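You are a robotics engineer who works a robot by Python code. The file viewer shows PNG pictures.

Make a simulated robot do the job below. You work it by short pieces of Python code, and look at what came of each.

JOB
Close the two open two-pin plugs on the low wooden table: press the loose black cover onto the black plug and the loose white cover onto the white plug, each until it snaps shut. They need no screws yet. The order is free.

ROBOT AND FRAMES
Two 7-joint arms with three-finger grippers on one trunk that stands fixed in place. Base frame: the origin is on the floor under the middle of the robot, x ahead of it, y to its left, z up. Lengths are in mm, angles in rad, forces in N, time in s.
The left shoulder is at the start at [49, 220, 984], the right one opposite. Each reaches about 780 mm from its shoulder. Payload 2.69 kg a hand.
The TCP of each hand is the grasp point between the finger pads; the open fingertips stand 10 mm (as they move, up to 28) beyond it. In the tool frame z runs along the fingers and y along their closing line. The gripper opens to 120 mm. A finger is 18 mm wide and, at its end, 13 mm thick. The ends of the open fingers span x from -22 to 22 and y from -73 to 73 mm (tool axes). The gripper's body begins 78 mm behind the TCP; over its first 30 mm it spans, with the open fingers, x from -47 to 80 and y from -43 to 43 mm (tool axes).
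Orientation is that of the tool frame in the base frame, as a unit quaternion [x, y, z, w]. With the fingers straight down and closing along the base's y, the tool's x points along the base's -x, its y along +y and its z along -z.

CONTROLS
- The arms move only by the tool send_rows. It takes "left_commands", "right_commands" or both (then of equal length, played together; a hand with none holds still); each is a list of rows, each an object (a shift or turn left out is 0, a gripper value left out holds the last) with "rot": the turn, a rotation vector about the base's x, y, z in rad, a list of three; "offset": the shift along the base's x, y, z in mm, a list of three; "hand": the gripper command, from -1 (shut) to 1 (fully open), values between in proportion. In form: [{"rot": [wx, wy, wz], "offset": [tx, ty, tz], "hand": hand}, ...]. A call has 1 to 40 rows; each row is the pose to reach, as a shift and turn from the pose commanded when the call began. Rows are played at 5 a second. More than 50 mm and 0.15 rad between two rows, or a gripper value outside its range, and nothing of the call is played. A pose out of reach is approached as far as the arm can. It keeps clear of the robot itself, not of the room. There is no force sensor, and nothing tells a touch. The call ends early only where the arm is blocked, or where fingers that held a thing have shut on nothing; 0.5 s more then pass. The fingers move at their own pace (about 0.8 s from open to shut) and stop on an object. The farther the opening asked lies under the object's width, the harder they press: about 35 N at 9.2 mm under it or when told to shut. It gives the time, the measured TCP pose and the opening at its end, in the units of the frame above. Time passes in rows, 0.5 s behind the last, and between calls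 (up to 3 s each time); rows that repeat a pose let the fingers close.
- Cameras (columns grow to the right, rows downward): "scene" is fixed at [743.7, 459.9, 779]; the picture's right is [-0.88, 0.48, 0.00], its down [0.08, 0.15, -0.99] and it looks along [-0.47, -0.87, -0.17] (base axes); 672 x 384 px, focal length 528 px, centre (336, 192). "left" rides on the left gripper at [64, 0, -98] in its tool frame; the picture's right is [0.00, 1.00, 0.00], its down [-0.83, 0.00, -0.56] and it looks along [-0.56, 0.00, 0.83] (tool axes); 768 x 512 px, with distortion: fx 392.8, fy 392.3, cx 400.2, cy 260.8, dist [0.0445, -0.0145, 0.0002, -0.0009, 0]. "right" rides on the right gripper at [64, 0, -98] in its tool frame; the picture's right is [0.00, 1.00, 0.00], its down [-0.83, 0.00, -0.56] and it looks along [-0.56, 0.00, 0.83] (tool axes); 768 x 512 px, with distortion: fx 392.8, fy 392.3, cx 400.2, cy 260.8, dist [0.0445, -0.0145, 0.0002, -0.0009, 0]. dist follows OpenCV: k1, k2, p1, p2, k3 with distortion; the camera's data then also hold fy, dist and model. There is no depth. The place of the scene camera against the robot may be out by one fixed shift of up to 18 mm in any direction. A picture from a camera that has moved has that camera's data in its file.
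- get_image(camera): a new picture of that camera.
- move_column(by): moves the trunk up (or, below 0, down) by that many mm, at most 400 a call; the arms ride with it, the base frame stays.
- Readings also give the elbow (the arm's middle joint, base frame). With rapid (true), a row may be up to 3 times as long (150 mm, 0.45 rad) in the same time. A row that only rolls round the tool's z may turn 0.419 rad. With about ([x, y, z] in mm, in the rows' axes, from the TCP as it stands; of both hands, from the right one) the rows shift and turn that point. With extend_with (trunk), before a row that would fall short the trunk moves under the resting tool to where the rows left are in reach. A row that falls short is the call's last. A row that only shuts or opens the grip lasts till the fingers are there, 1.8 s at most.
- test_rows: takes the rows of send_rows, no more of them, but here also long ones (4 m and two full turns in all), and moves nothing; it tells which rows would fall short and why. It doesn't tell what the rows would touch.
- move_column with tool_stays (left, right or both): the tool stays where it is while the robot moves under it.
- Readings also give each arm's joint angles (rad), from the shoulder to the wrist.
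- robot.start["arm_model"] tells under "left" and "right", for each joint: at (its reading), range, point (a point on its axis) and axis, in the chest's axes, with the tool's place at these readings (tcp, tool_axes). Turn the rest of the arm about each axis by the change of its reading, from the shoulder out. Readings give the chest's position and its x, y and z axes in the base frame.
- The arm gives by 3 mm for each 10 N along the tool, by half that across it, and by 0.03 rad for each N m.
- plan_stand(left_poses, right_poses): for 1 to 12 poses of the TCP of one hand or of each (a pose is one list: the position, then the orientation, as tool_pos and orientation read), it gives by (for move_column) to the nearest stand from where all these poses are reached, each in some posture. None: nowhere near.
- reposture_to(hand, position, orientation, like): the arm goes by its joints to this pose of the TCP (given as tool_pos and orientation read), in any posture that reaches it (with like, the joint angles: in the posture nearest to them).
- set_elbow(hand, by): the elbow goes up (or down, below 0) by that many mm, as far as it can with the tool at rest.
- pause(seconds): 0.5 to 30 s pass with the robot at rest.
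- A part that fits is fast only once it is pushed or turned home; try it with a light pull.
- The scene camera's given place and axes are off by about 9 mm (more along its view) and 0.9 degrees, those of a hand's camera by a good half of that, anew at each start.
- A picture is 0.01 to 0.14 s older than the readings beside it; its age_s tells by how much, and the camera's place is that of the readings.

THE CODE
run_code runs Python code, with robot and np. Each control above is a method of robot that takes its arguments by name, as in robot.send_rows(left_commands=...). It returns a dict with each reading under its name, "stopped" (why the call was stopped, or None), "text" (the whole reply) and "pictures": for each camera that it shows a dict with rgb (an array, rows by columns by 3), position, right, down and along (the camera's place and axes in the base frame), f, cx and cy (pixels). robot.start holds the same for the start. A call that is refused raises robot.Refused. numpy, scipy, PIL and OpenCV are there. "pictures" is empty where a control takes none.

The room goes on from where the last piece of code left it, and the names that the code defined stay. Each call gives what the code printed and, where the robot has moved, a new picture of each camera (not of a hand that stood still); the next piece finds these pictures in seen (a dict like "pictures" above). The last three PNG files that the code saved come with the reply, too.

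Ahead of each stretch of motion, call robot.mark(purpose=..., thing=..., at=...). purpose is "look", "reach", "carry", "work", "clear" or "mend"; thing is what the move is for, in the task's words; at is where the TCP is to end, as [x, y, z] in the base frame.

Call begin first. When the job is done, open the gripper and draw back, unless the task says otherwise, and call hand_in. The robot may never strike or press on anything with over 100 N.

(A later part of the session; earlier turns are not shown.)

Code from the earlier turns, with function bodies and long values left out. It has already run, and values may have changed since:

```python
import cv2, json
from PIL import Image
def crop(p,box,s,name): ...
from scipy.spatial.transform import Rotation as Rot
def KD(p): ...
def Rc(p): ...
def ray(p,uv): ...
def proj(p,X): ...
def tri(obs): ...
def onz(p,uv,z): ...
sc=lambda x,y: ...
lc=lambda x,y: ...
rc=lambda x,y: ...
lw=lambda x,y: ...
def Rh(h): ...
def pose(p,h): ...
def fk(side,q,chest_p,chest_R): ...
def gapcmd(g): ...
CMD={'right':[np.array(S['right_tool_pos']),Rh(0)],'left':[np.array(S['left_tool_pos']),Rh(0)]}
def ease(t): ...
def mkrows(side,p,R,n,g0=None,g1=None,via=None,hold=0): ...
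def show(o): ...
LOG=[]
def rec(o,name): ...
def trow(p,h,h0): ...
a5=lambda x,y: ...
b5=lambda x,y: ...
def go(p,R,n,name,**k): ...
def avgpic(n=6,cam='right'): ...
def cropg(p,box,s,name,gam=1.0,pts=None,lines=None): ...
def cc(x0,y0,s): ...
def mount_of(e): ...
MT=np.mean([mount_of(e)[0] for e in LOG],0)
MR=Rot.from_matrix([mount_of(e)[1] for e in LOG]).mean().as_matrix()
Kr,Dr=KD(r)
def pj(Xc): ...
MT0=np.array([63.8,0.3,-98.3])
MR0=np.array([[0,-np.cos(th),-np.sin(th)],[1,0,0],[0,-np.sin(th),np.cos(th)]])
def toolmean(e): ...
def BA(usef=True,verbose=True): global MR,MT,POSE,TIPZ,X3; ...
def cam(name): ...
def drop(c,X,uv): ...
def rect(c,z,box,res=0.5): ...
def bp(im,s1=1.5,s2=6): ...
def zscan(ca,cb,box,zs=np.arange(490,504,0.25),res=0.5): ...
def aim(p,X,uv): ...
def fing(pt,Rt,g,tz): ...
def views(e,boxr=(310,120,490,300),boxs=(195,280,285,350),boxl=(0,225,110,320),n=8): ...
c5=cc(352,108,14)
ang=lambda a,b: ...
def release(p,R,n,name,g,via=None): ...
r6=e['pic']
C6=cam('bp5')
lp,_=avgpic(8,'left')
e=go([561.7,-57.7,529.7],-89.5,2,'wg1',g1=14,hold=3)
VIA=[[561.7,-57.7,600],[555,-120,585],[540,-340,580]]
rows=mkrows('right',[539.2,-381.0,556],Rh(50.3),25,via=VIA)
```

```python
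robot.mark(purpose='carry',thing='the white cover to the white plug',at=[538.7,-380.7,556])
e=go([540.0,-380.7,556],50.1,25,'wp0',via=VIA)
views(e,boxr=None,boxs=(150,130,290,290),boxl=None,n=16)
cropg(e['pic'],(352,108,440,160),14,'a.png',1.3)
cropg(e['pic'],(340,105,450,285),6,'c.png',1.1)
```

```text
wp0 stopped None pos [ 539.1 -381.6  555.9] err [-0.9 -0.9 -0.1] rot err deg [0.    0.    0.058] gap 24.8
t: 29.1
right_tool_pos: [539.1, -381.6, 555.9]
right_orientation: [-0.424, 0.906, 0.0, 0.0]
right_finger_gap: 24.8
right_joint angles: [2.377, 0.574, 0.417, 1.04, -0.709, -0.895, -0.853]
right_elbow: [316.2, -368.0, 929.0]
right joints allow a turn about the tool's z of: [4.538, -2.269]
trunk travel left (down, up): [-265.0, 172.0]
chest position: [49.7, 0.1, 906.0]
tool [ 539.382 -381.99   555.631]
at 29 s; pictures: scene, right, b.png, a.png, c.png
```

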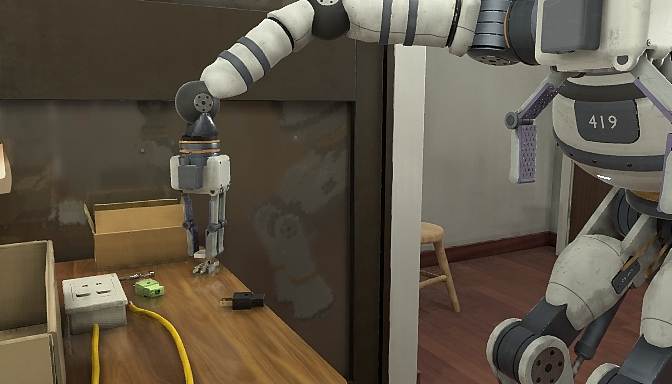

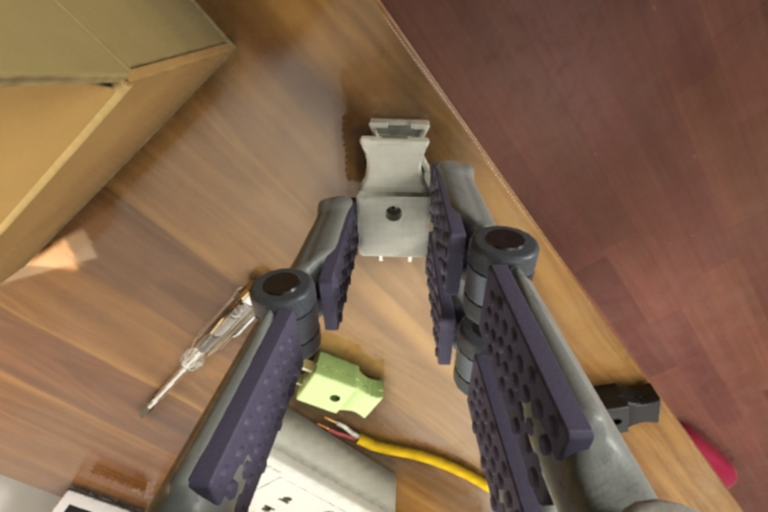

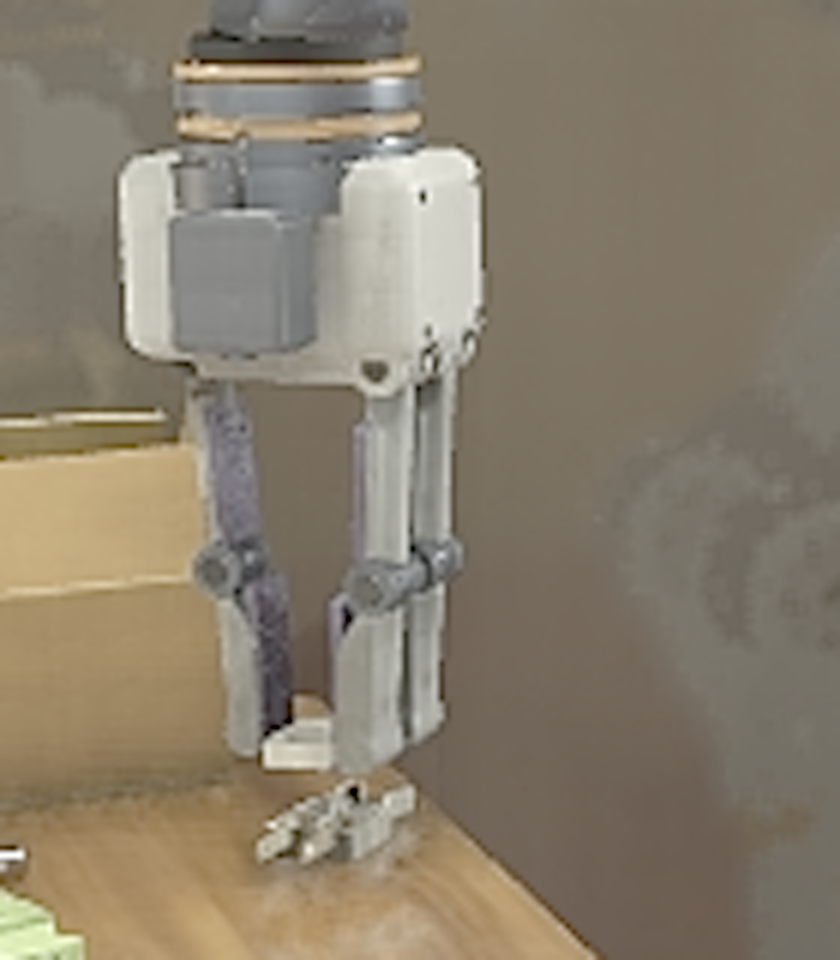

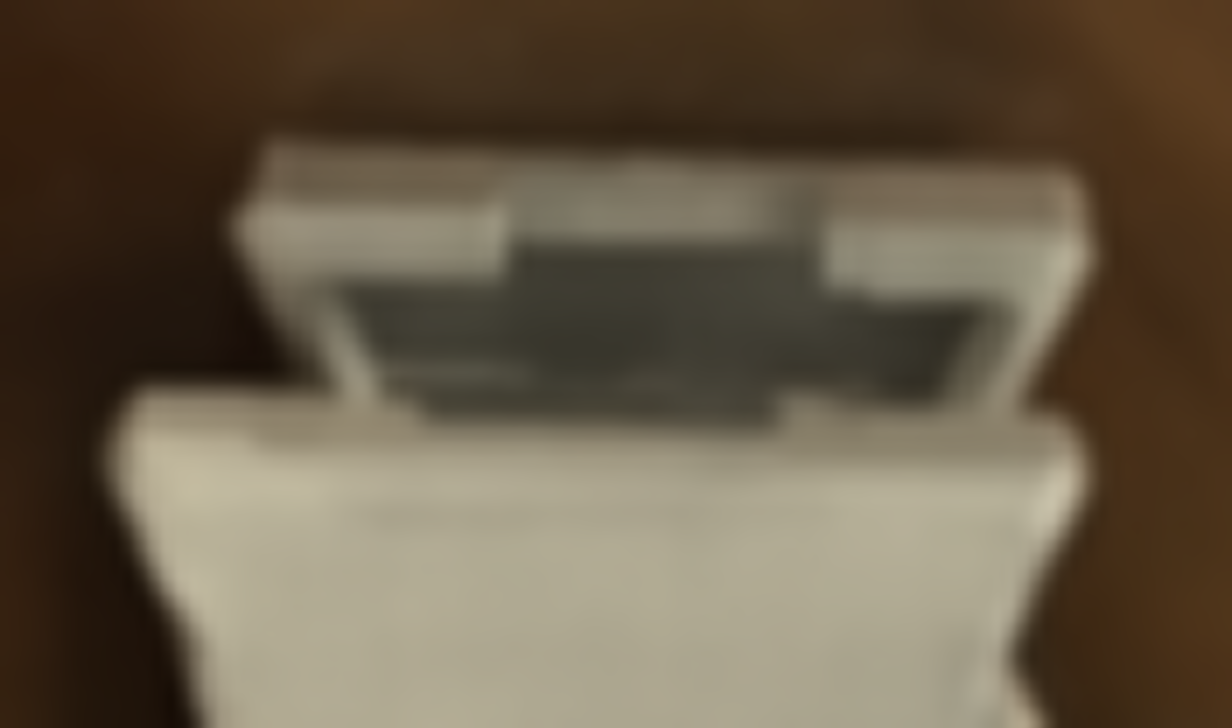

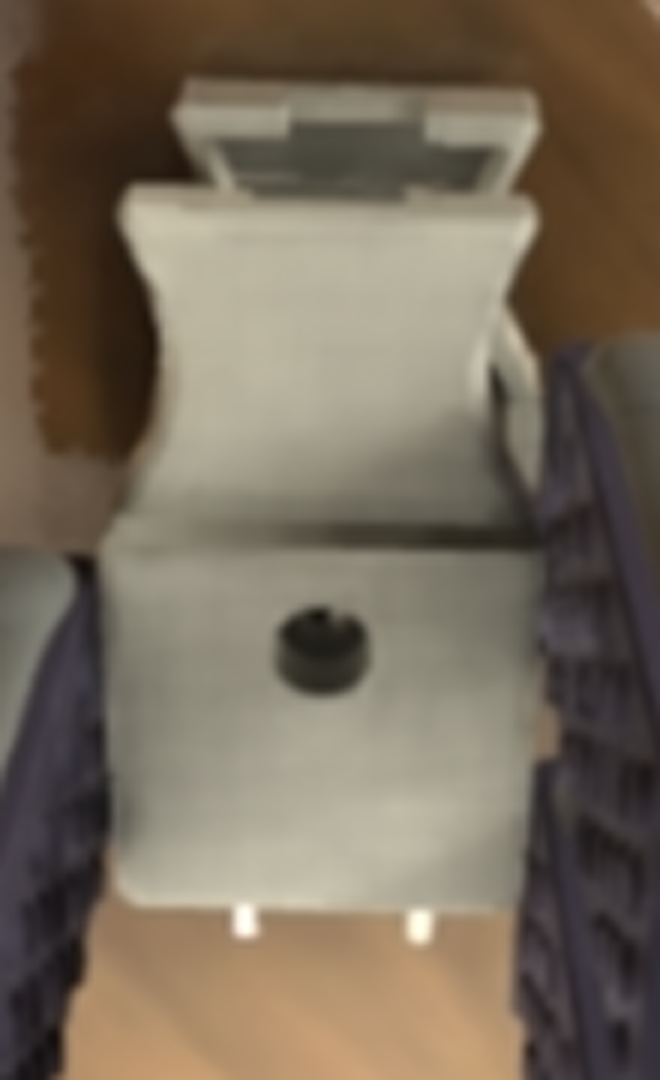

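```python
def intool(uv,z):
    n=cv2.undistortPoints(np.array([[uv]],float),Kr,Dr)[0,0]; d=MR@np.array([n[0],n[1],1]); return MT+d*(z-MT[2])/d[2]
cA=cc(340,120,6);cB=cc(340,105,6)
REF=np.array([intool(c5(420,388),30.9),intool(c5(778,396),30.9),intool(cA(220,980),29.3),intool(cA(413,984),29.3)])
def corr(name,uvs,zr=507.1):
    C=cam(name); pt,Rt=toolmean({e['name']:e for e in LOG}[name])
    P=np.array([onz(C,uv,z) for uv,z in zip(uvs,[zr,zr,zr+1.6,zr+1.6])]); Q=pt+REF@Rt.T
    hd=lambda A:np.degrees(np.arctan2(*(A[2:].mean(0)-A[:2].mean(0))[[1,0]]))
    ln=lambda A:np.linalg.norm((A[2:].mean(0)-A[:2].mean(0))[:2])
    print('zr',zr,'tail',(P-Q)[:2].mean(0),'pins',(P-Q)[2:].mean(0),'mean',(P-Q).mean(0),'dyaw',hd(P)-hd(Q),'len',ln(P),ln(Q))
for zr in [506.5,507.1,507.7]: corr('wp0',[c5(508,207),c5(824,217),cB(244,937),cB(419,942)],zr)
C7=cam('wp0')
print('box corner',onz(C7,(235,47),498),tri([(C7,(128,82)),(cam('w1'),b5(250,700)),(cam('start'),(238,375))]))
F=tri([(cam('w1'),b5(148,890)),(cam('start'),(220,401))])[0]; print('flap tip',F,'in tool at seat',Rh(50).T@(F-np.array([538,-381,538])))
```

```text
zr 506.5 tail [ -0.511   1.49  -18.194] pins [  0.614   1.752 -18.267] mean [  0.052   1.621 -18.23 ] dyaw -0.67127589077338 len 58.733183936958206 57.80227023158283
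zr 507.1 tail [ -0.615   1.371 -17.594] pins [  0.346   1.445 -17.667] mean [ -0.135   1.408 -17.63 ] dyaw -0.6712635068878328 len 58.484513285792424 57.80227023158283
zr 507.7 tail [ -0.72    1.252 -16.994] pins [  0.078   1.139 -17.067] mean [ -0.321   1.195 -17.03 ] dyaw -0.6712510172424615 len 58.23584263462948 57.80227023158283
box corner [ 549.526 -455.253  498.   ] (array([ 549.026, -454.539,  562.155]), [array([1.3, 1.4]), array([-0. , -0.4]), array([-0.6,  0.3])])
flap tip [ 537.492 -453.879  600.211] in tool at seat [ 56.155 -46.456 -62.211]
at 29 s; pictures: none, as the robot has not moved
```

```python
robot.mark(purpose='carry',thing='the white cover onto the white plug',at=[539.1,-380.7,542])
e=go([539.75,-379.4,542.3],49.5,4,'wp1')
views(e,boxr=None,boxs=(170,225,240,290),boxl=None,n=16)
cropg(e['pic'],(352,108,440,160),14,'a.png',1.3)
cropg(e['pic'],(340,120,450,300),6,'c.png',1.1)
```

```text
wp1 stopped None pos [ 539.2 -378.6  542. ] err [-0.55  0.8  -0.3 ] rot err deg [0.056 0.152 0.146] gap 24.8
t: 30.3
right_tool_pos: [539.2, -378.6, 542.0]
right_orientation: [-0.42, 0.908, 0.001, -0.001]
right_finger_gap: 24.8
right_joint angles: [2.335, 0.56, 0.424, 1.014, -0.698, -0.876, -0.848]
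right_elbow: [316.9, -365.1, 916.2]
right joints allow a turn about the tool's z of: [4.538, -2.269]
trunk travel left (down, up): [-265.0, 172.0]
chest position: [49.8, 0.1, 906.0]
tool [ 538.905 -378.401  541.319]
at 30 s; pictures: scene, right, b.png, a.png, c.png
```

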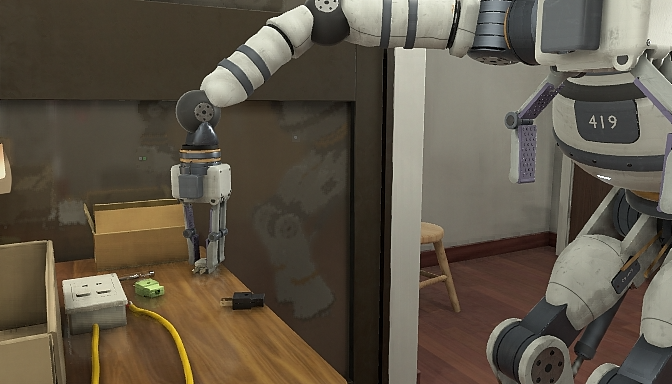

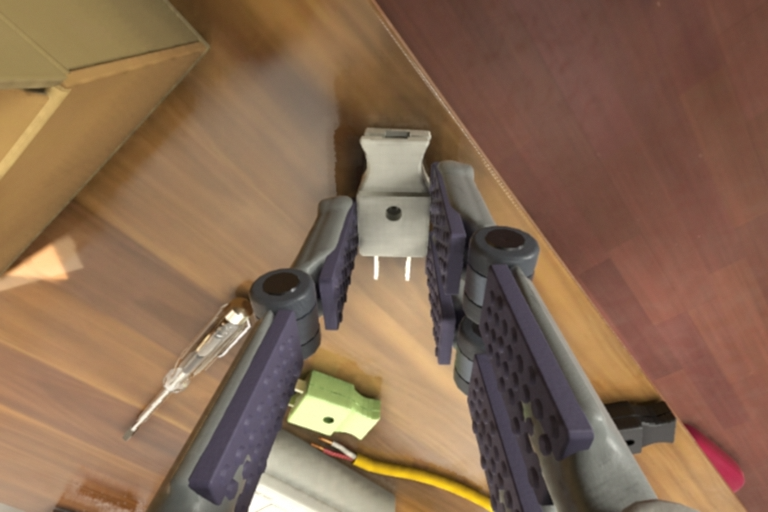

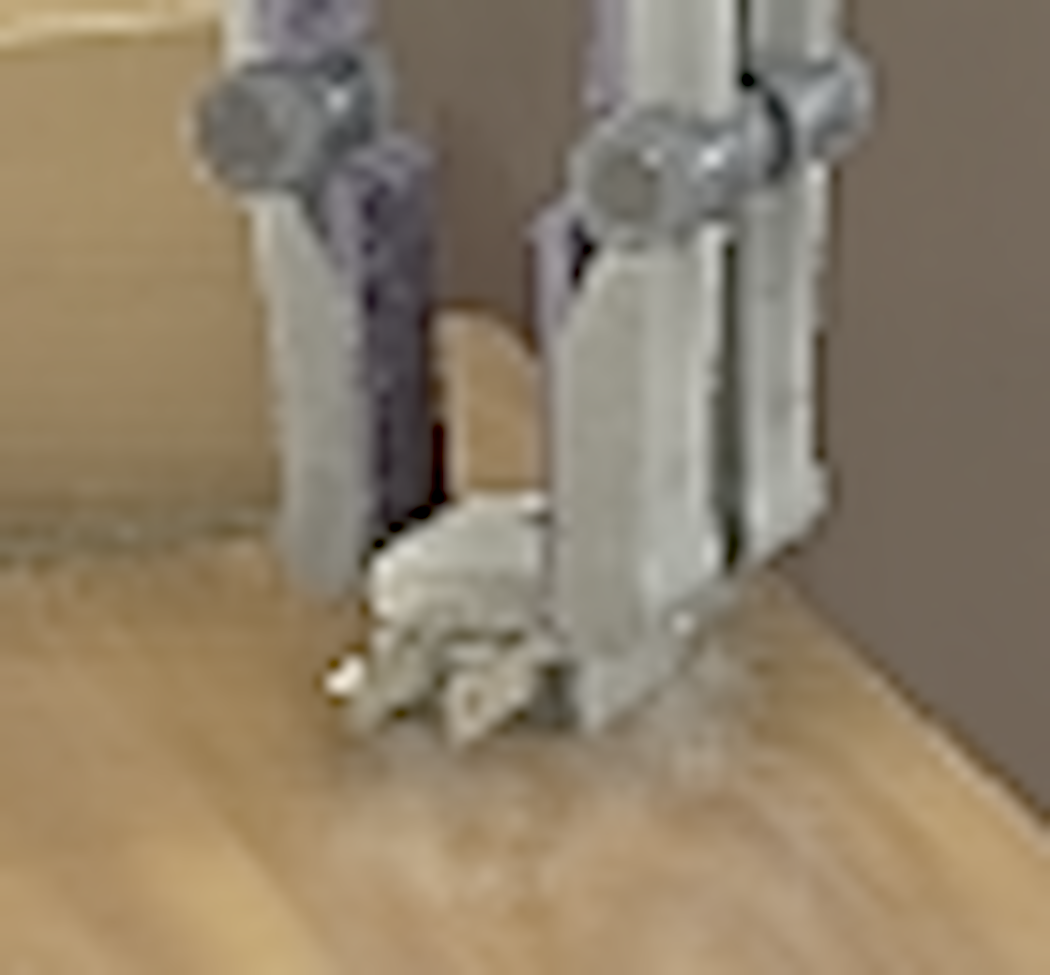

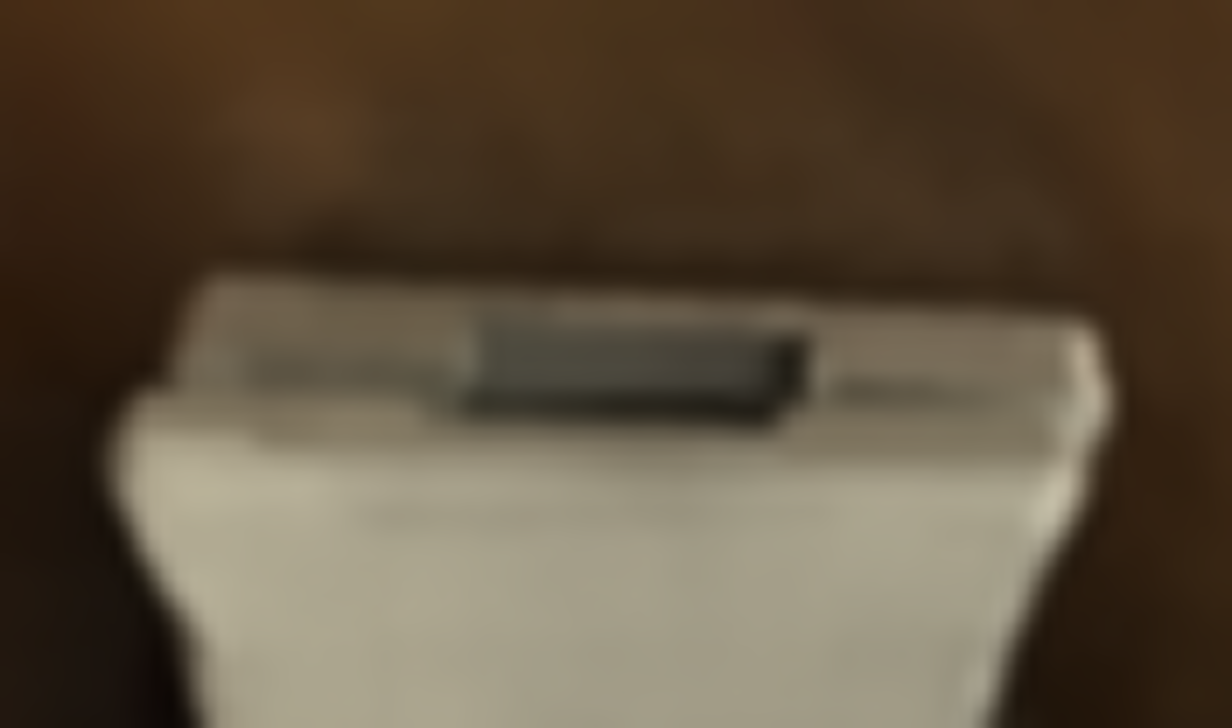

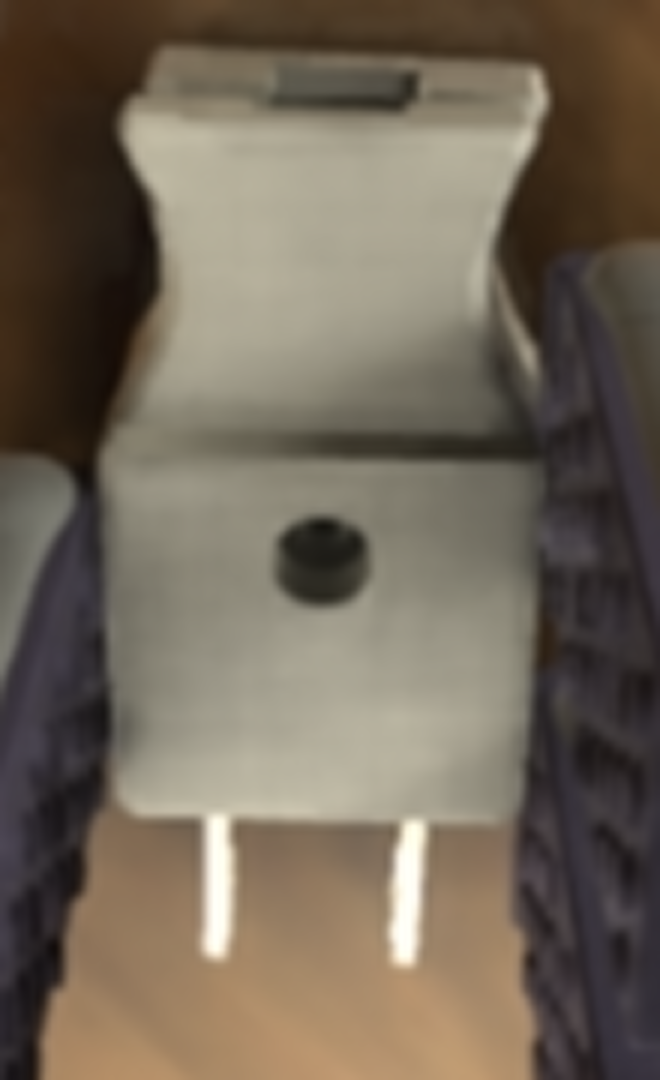

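```python
VW={e['name']:e for e in LOG}
corr('wp1',[c5(470,350),c5(812,364),cA(215,960),cA(404,967)])
for n in ['wp0','wp1']:
    ee=VW[n]; R2=Rc(ee['pic'])@MR0.T; print(n,ee['pos'],ee['pic']['position']-R2@MT0,np.degrees(Rot.from_matrix(R2@Rh(50).T).as_rotvec()),np.degrees(Rot.from_matrix(Rot.from_quat(ee['q']).as_matrix()@Rh(50).T).as_rotvec()))
    o=ee['o'];pp_,RR,_=fk('right',o['right_joint angles'],np.array(o['chest position']),np.array(o['chest axes']).T); print('  fk',pp_,np.degrees(Rot.from_matrix(RR@Rh(50).T).as_rotvec()))
bx=(480,720,-480,-170)
ims=[rect(cam(v),498,bx,0.33) for v in ['wp0','wp1']]
g=[x.mean(2) for x in ims]
Image.fromarray(np.clip(np.dstack([g[0],g[1],g[1]]),0,255).astype(np.uint8)).save('a.png')
a=VW['bp5']['scene']['f32'];b=VW['wp1']['scene']['f32']
d=dict(rgb=VW['wp1']['scene']['rgb'],f32=np.dstack([a.mean(2),b.mean(2),b.mean(2)]))
cropg(d,(75,150,245,290),7,'b.png',0.8)
cropg(VW['wp1']['scene'],(140,150,245,290),8,'c.png',0.8)
```

```text
zr 507.1 tail [-0.593  0.713 -3.325] pins [ 1.037  0.376 -3.313] mean [ 0.222  0.544 -3.319] dyaw -1.420597756698065 len 58.633480286508735 57.80465964595162
wp0 [ 539.1 -381.6  555.9] [ 539.664 -382.38   555.362] [ 0.182 -0.008  0.456] [0.    0.    0.158]
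  fk [ 539.372 -381.546  555.098] [0.043 0.11  0.191]
wp1 [ 539.2 -378.6  542. ] [ 538.61  -378.202  540.638] [ 0.081  0.043 -0.17 ] [ 0.055  0.152 -0.354]
  fk [ 540.052 -378.256  541.053] [ 0.128  0.081 -0.389]
at 30 s; pictures: a.png, b.png, c.png
```

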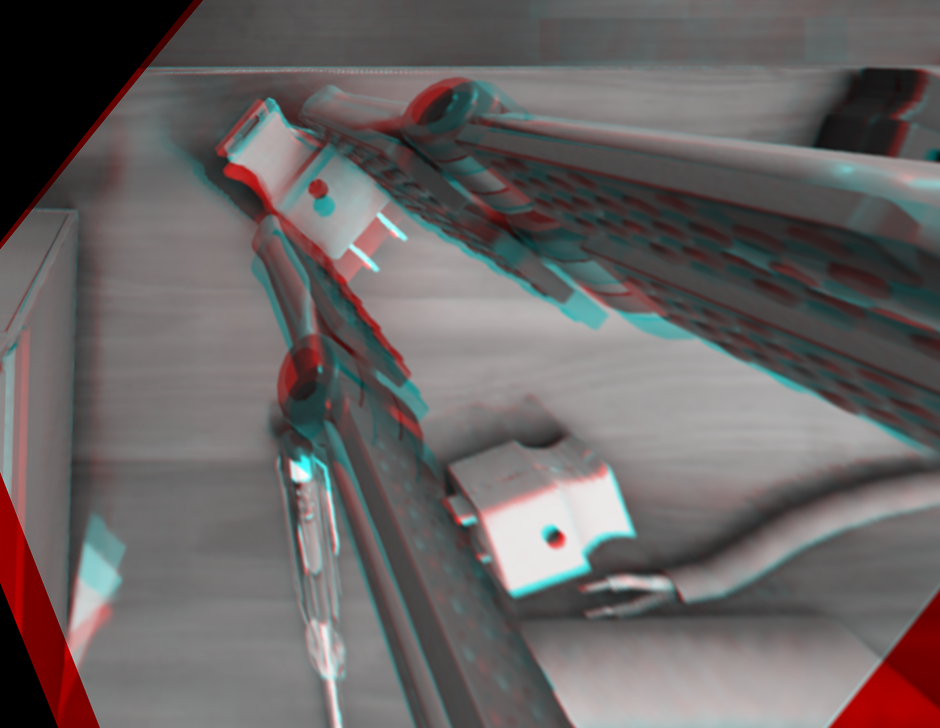

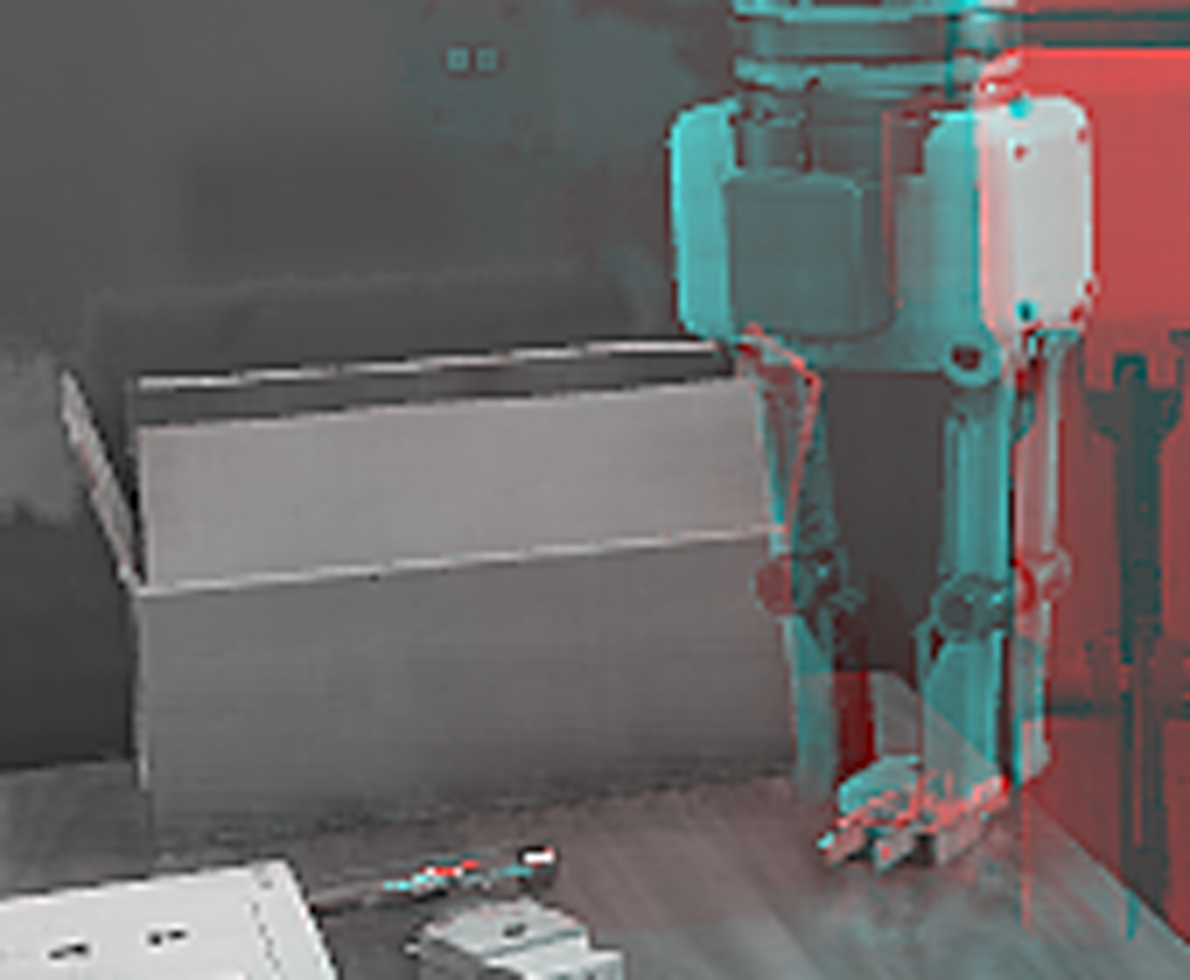

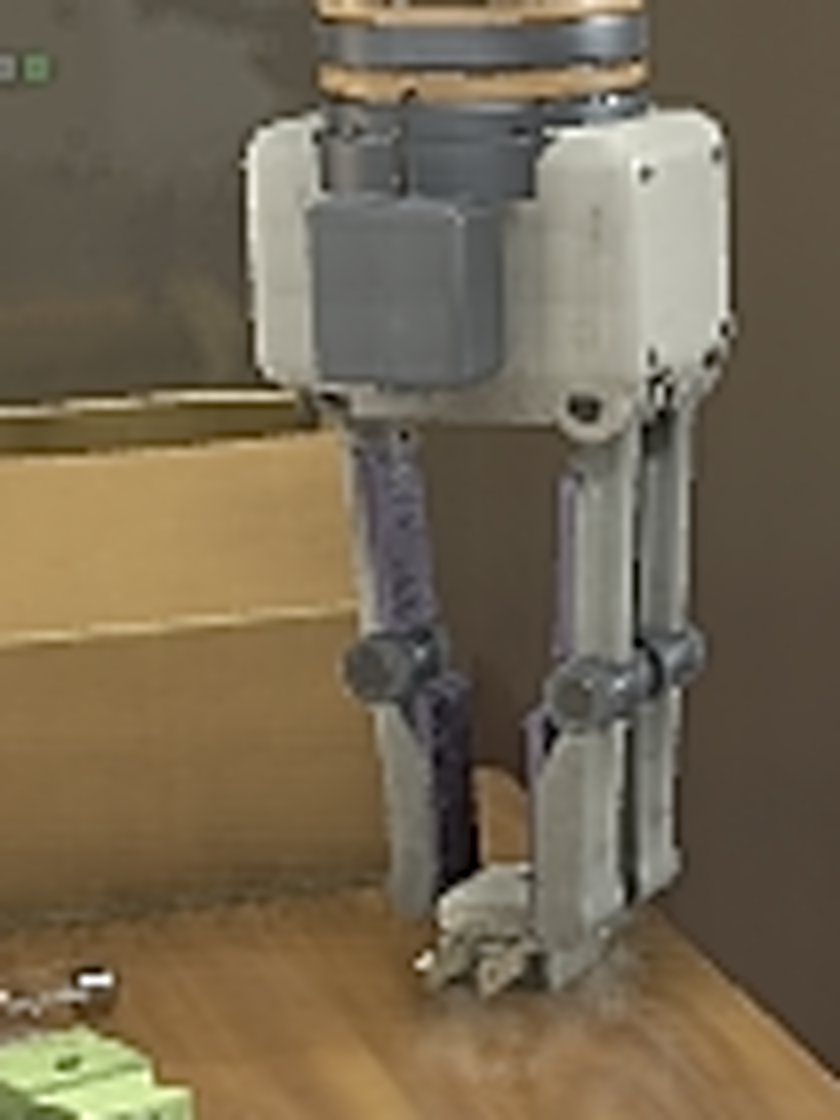

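```python
for n,uvs in [('wp0',[c5(508,207),c5(824,217),cB(244,937),cB(419,942)]),('wp1',[c5(470,350),c5(812,364),cA(215,960),cA(404,967)])]:
    print(n,np.array([onz(cam(n),uv,z) for uv,z in zip(uvs,[507.1,507.1,508.7,508.7])]))
for box,z in [((545,620,-462,-446),498),((660,690,-292,-250),501),((640,680,-330,-300),514.5)]:
    a,b=[rect(cam(v),z,box,0.25).mean(2).astype(np.float32) for v in ['wp0','wp1']]
    try:
        cc_,W=cv2.findTransformECC(a,b,np.eye(2,3,dtype=np.float32),cv2.MOTION_TRANSLATION); print(box,cc_,W[::-1,2]*0.25)
    except Exception as ex: print(ex)
def strip(names,box,s,gam,fn,key='pic',ax=0):
    out=[]
    for n in names:
        f=VW[n][key].get('f32',VW[n][key]['rgb'].astype(np.float32))[box[1]:box[3],box[0]:box[2]]
        out.append(cv2.resize(f,None,fx=s,fy=s,interpolation=cv2.INTER_CUBIC))
    Image.fromarray((np.clip(np.concatenate(out,ax)/255,0,1)**gam*255).astype(np.uint8)).save(fn)
strip(['bp1','bp3','wp1'],(352,122,440,146),14,0.7,'a.png')
strip(['bp1','bp3','wp1'],(365,245,420,290),7,0.8,'b.png',ax=1)
strip(['bp5','wp0','wp1'],(185,255,228,280),14,0.8,'c.png','scene')
```

```text
wp0 [[ 523.118 -405.613  507.1  ]
 [ 517.028 -400.389  507.1  ]
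 [ 563.238 -362.987  508.7  ]
 [ 553.569 -354.671  508.7  ]]
wp1 [[ 522.304 -402.539  507.1  ]
 [ 516.378 -397.251  507.1  ]
 [ 563.539 -360.787  508.7  ]
 [ 554.02  -352.227  508.7  ]]
(545, 620, -462, -446) 0.9172112028245561 [-0.527  0.835]
(660, 690, -292, -250) 0.9587078143943953 [-0.211  1.016]
(640, 680, -330, -300) 0.9864196831747577 [-0.566  0.423]
at 30 s; pictures: a.png, b.png, c.png
```

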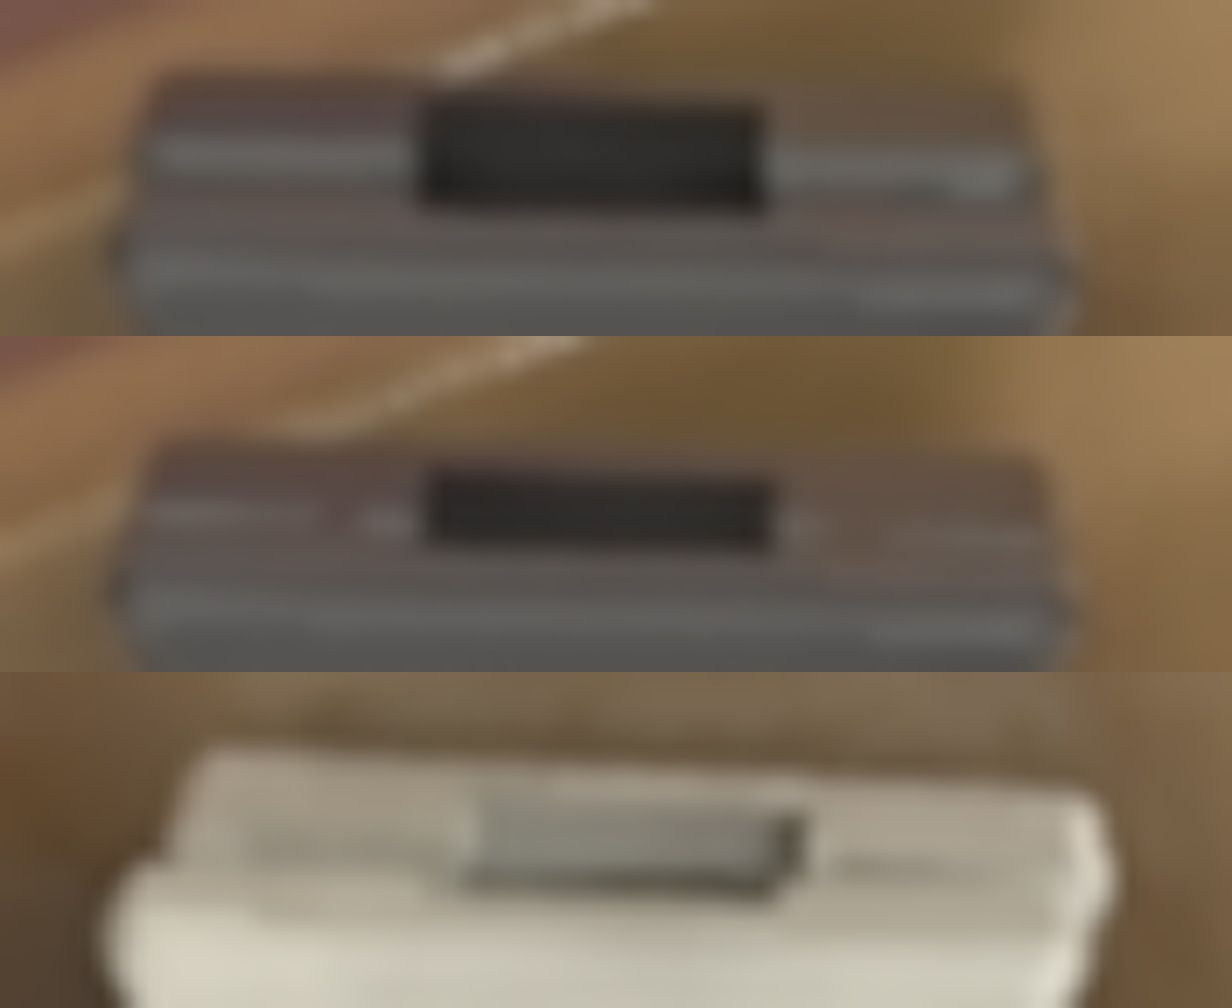

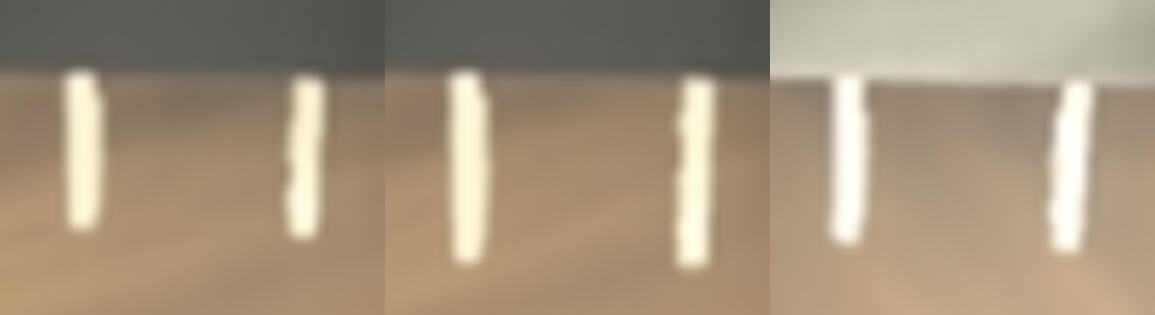

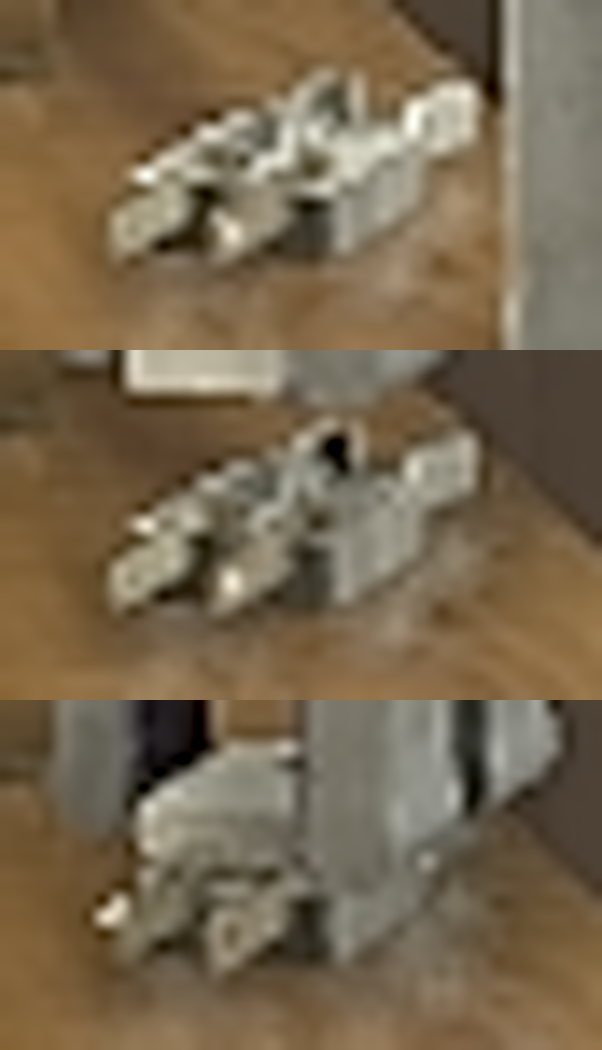

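```python
robot.mark(purpose='carry',thing='line the white cover up on the white plug',at=[539.3,-378.1,541.8])
e=go([539.95,-379.0,542.6],48.1,3,'wp2')
views(e,boxr=None,boxs=None,boxl=None,n=16)
VW={e['name']:e for e in LOG}
cropg(e['pic'],(352,108,440,160),14,'a.png',1.3)
cropg(e['pic'],(340,120,450,300),6,'b.png',1.1)
strip(['wp0','wp1','wp2'],(185,255,228,280),14,0.8,'c.png','scene')
```

```text
wp2 stopped None pos [ 539.2 -378.6  542.4] err [-0.75  0.4  -0.2 ] rot err deg [0.105 0.047 0.209] gap 24.8
t: 31.0
right_tool_pos: [539.2, -378.6, 542.4]
right_orientation: [-0.409, 0.912, 0.001, 0.0]
right_finger_gap: 24.8
right_joint angles: [2.339, 0.559, 0.419, 1.016, -0.693, -0.874, -0.827]
right_elbow: [318.6, -363.9, 916.9]
right joints allow a turn about the tool's z of: [4.538, -2.269]
trunk travel left (down, up): [-265.0, 172.0]
chest position: [49.8, 0.1, 906.0]
tool [ 539.077 -378.733  541.629]
at 31 s; pictures: scene, a.png, b.png, c.png
```

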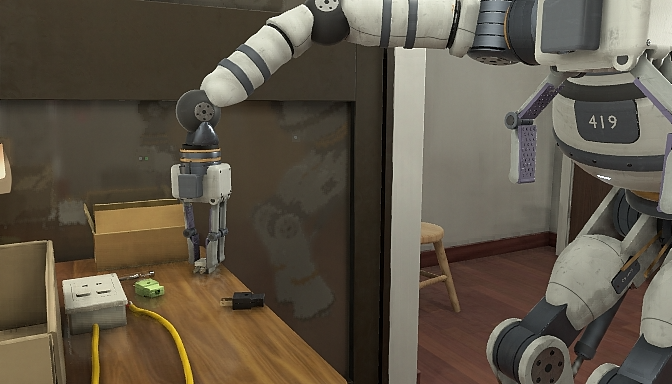

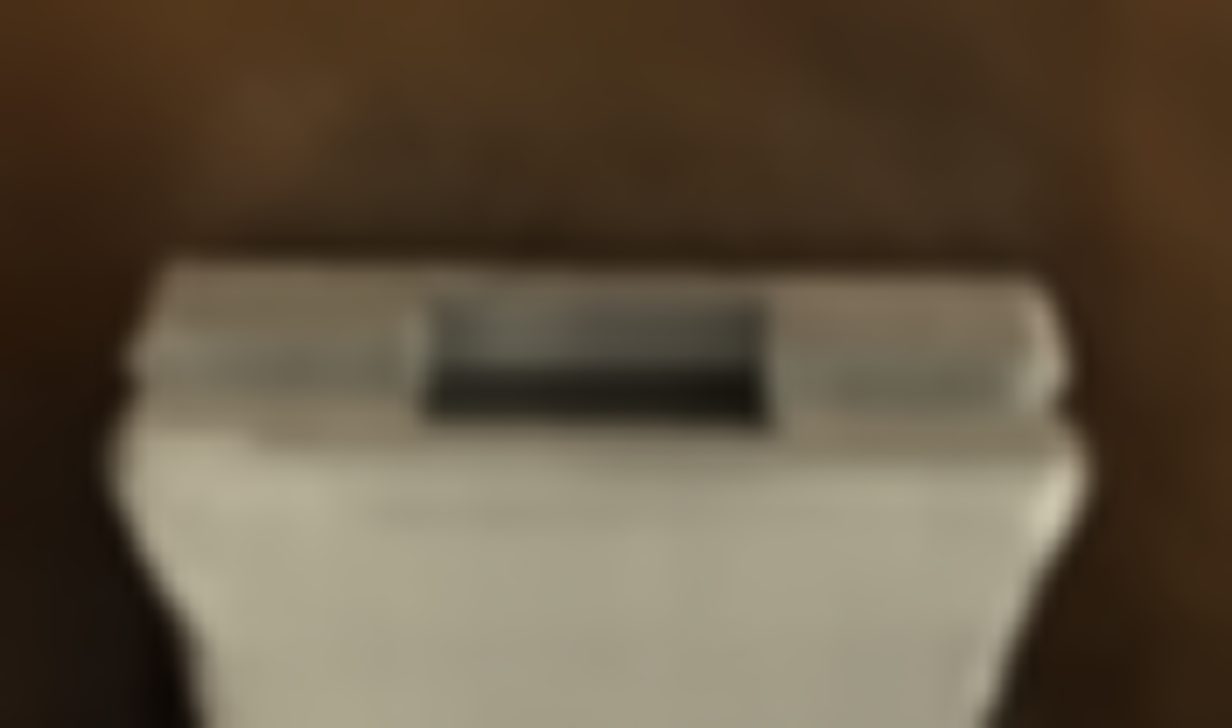

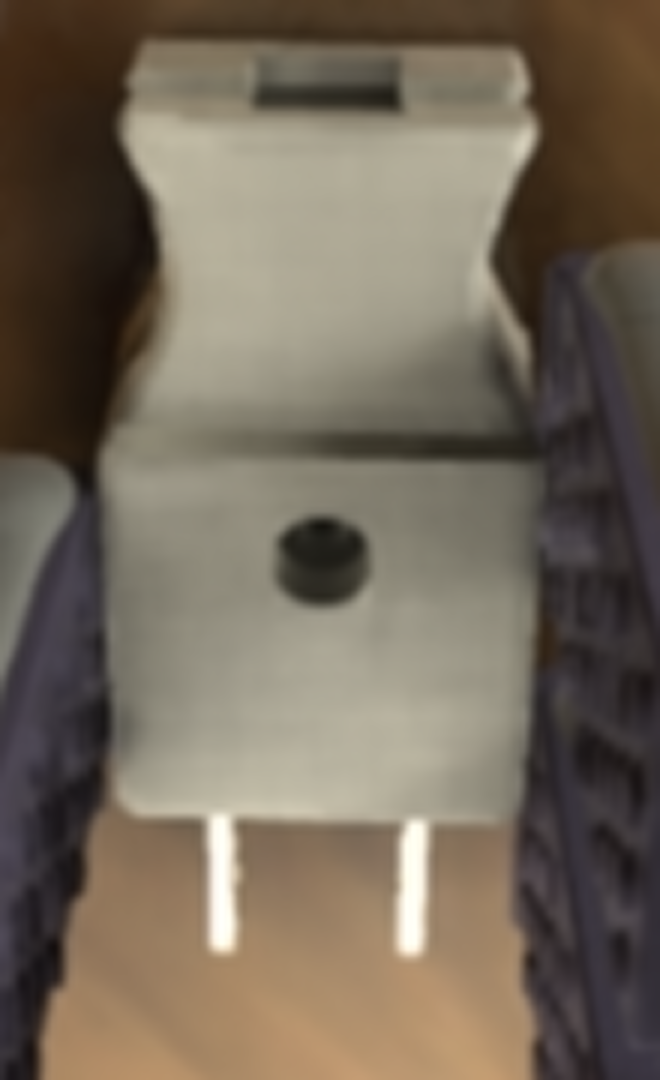

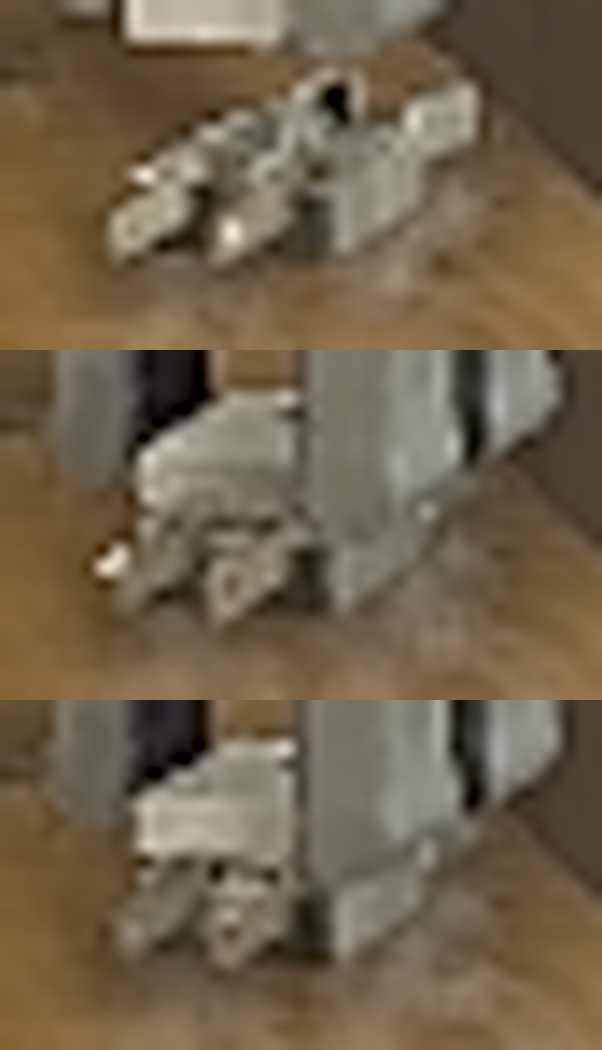

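```python
robot.mark(purpose='work',thing='press the white cover onto the white plug',at=[539.1,-378.7,537.7])
e=go([539.95,-379.0,531.4],48.1,7,'wp3',hold=1)
views(e,boxr=None,boxs=None,boxl=None,n=16)
VW={e['name']:e for e in LOG}
strip(['bp2','wp2','wp3'],(352,122,440,146),14,0.9,'a.png')
cropg(e['pic'],(340,120,450,300),6,'b.png',1.1)
strip(['wp0','wp2','wp3'],(185,255,228,280),14,0.8,'c.png','scene')
```

```text
wp3 stopped None pos [ 539.2 -379.3  538.1] err [-0.75 -0.3   6.7 ] rot err deg [ 0.093 -0.209  0.209] gap 24.8
t: 32.7
right_tool_pos: [539.2, -379.3, 538.1]
right_orientation: [-0.409, 0.912, 0.0, 0.002]
right_finger_gap: 24.8
right_joint angles: [2.325, 0.557, 0.421, 1.004, -0.689, -0.869, -0.833]
right_elbow: [319.5, -364.3, 914.5]
right joints allow a turn about the tool's z of: [4.538, -2.269]
trunk travel left (down, up): [-265.0, 172.0]
chest position: [47.7, 0.8, 907.6]
tool [ 540.026 -378.935  537.986]
at 33 s; pictures: scene, right, a.png, b.png, c.png
```

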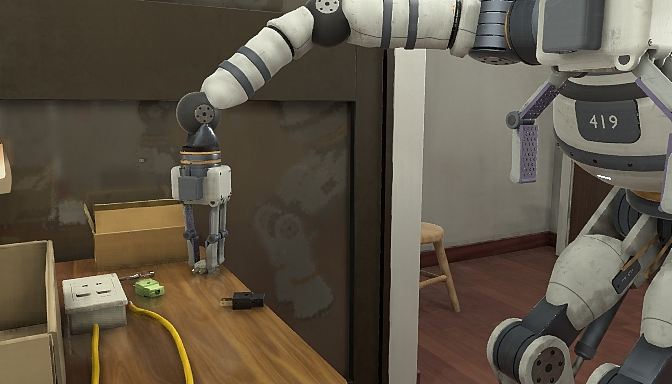

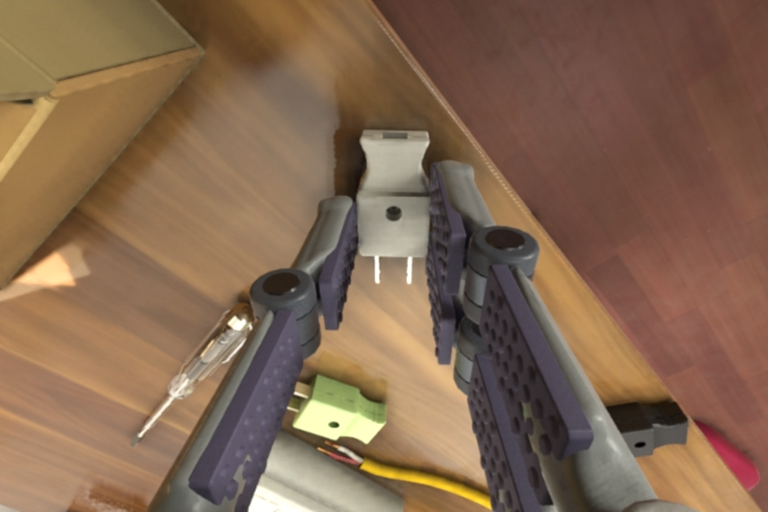

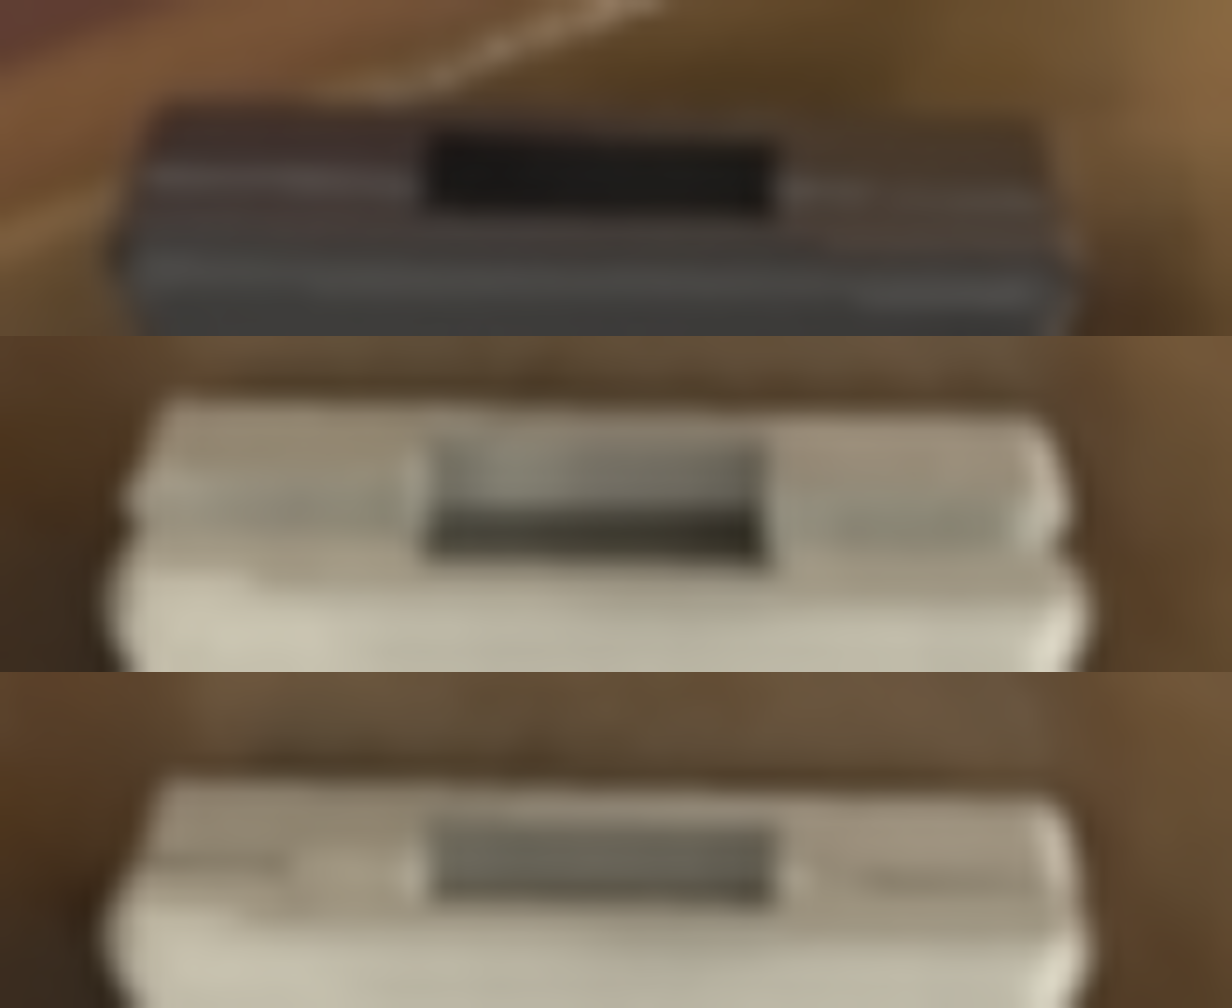

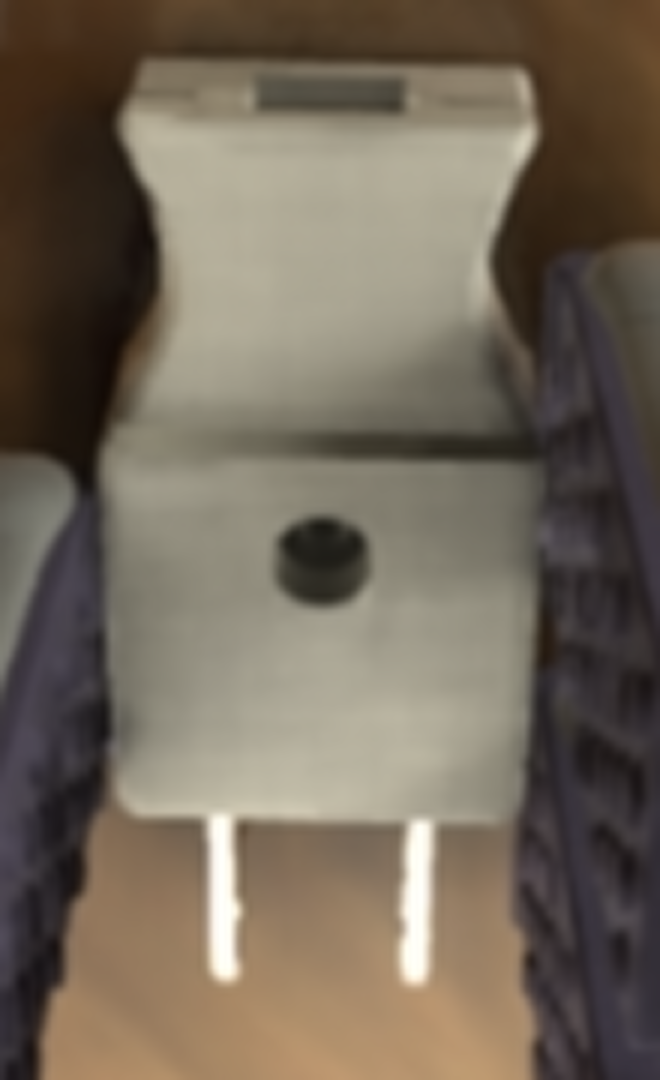

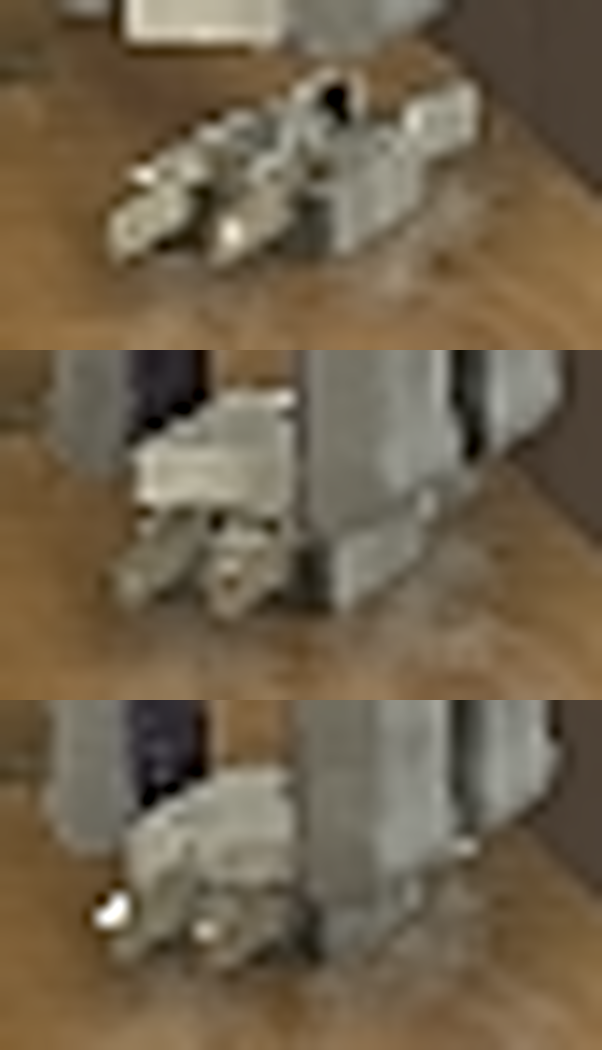

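```python
robot.mark(purpose='work',thing='check the white cover with a light pull',at=[539.6,-378.8,543.7])
e=go([540.3,-379.1,544.2],48.1,4,'wp4')
views(e,boxr=None,boxs=None,boxl=None,n=16)
VW={e['name']:e for e in LOG}
strip(['bp3','wp3','wp4'],(352,122,440,146),14,0.9,'a.png')
cropg(e['pic'],(340,120,450,300),6,'b.png',1.1)
strip(['wp3','wp4'],(185,250,228,282),14,0.8,'c.png','scene')
```

```text
wp4 stopped None pos [ 538.8 -380.   543.4] err [-1.5 -0.9 -0.8] rot err deg [0.058 0.151 0.058] gap 24.8
t: 33.8
right_tool_pos: [538.8, -380.0, 543.4]
right_orientation: [-0.408, 0.913, 0.001, -0.001]
right_finger_gap: 24.8
right_joint angles: [2.346, 0.56, 0.414, 1.018, -0.689, -0.878, -0.831]
right_elbow: [316.5, -364.8, 918.0]
right joints allow a turn about the tool's z of: [4.538, -2.269]
trunk travel left (down, up): [-265.0, 172.0]
chest position: [49.0, -0.2, 906.3]
tool [ 538.619 -380.389  543.069]
at 34 s; pictures: scene, right, a.png, b.png, c.png
```

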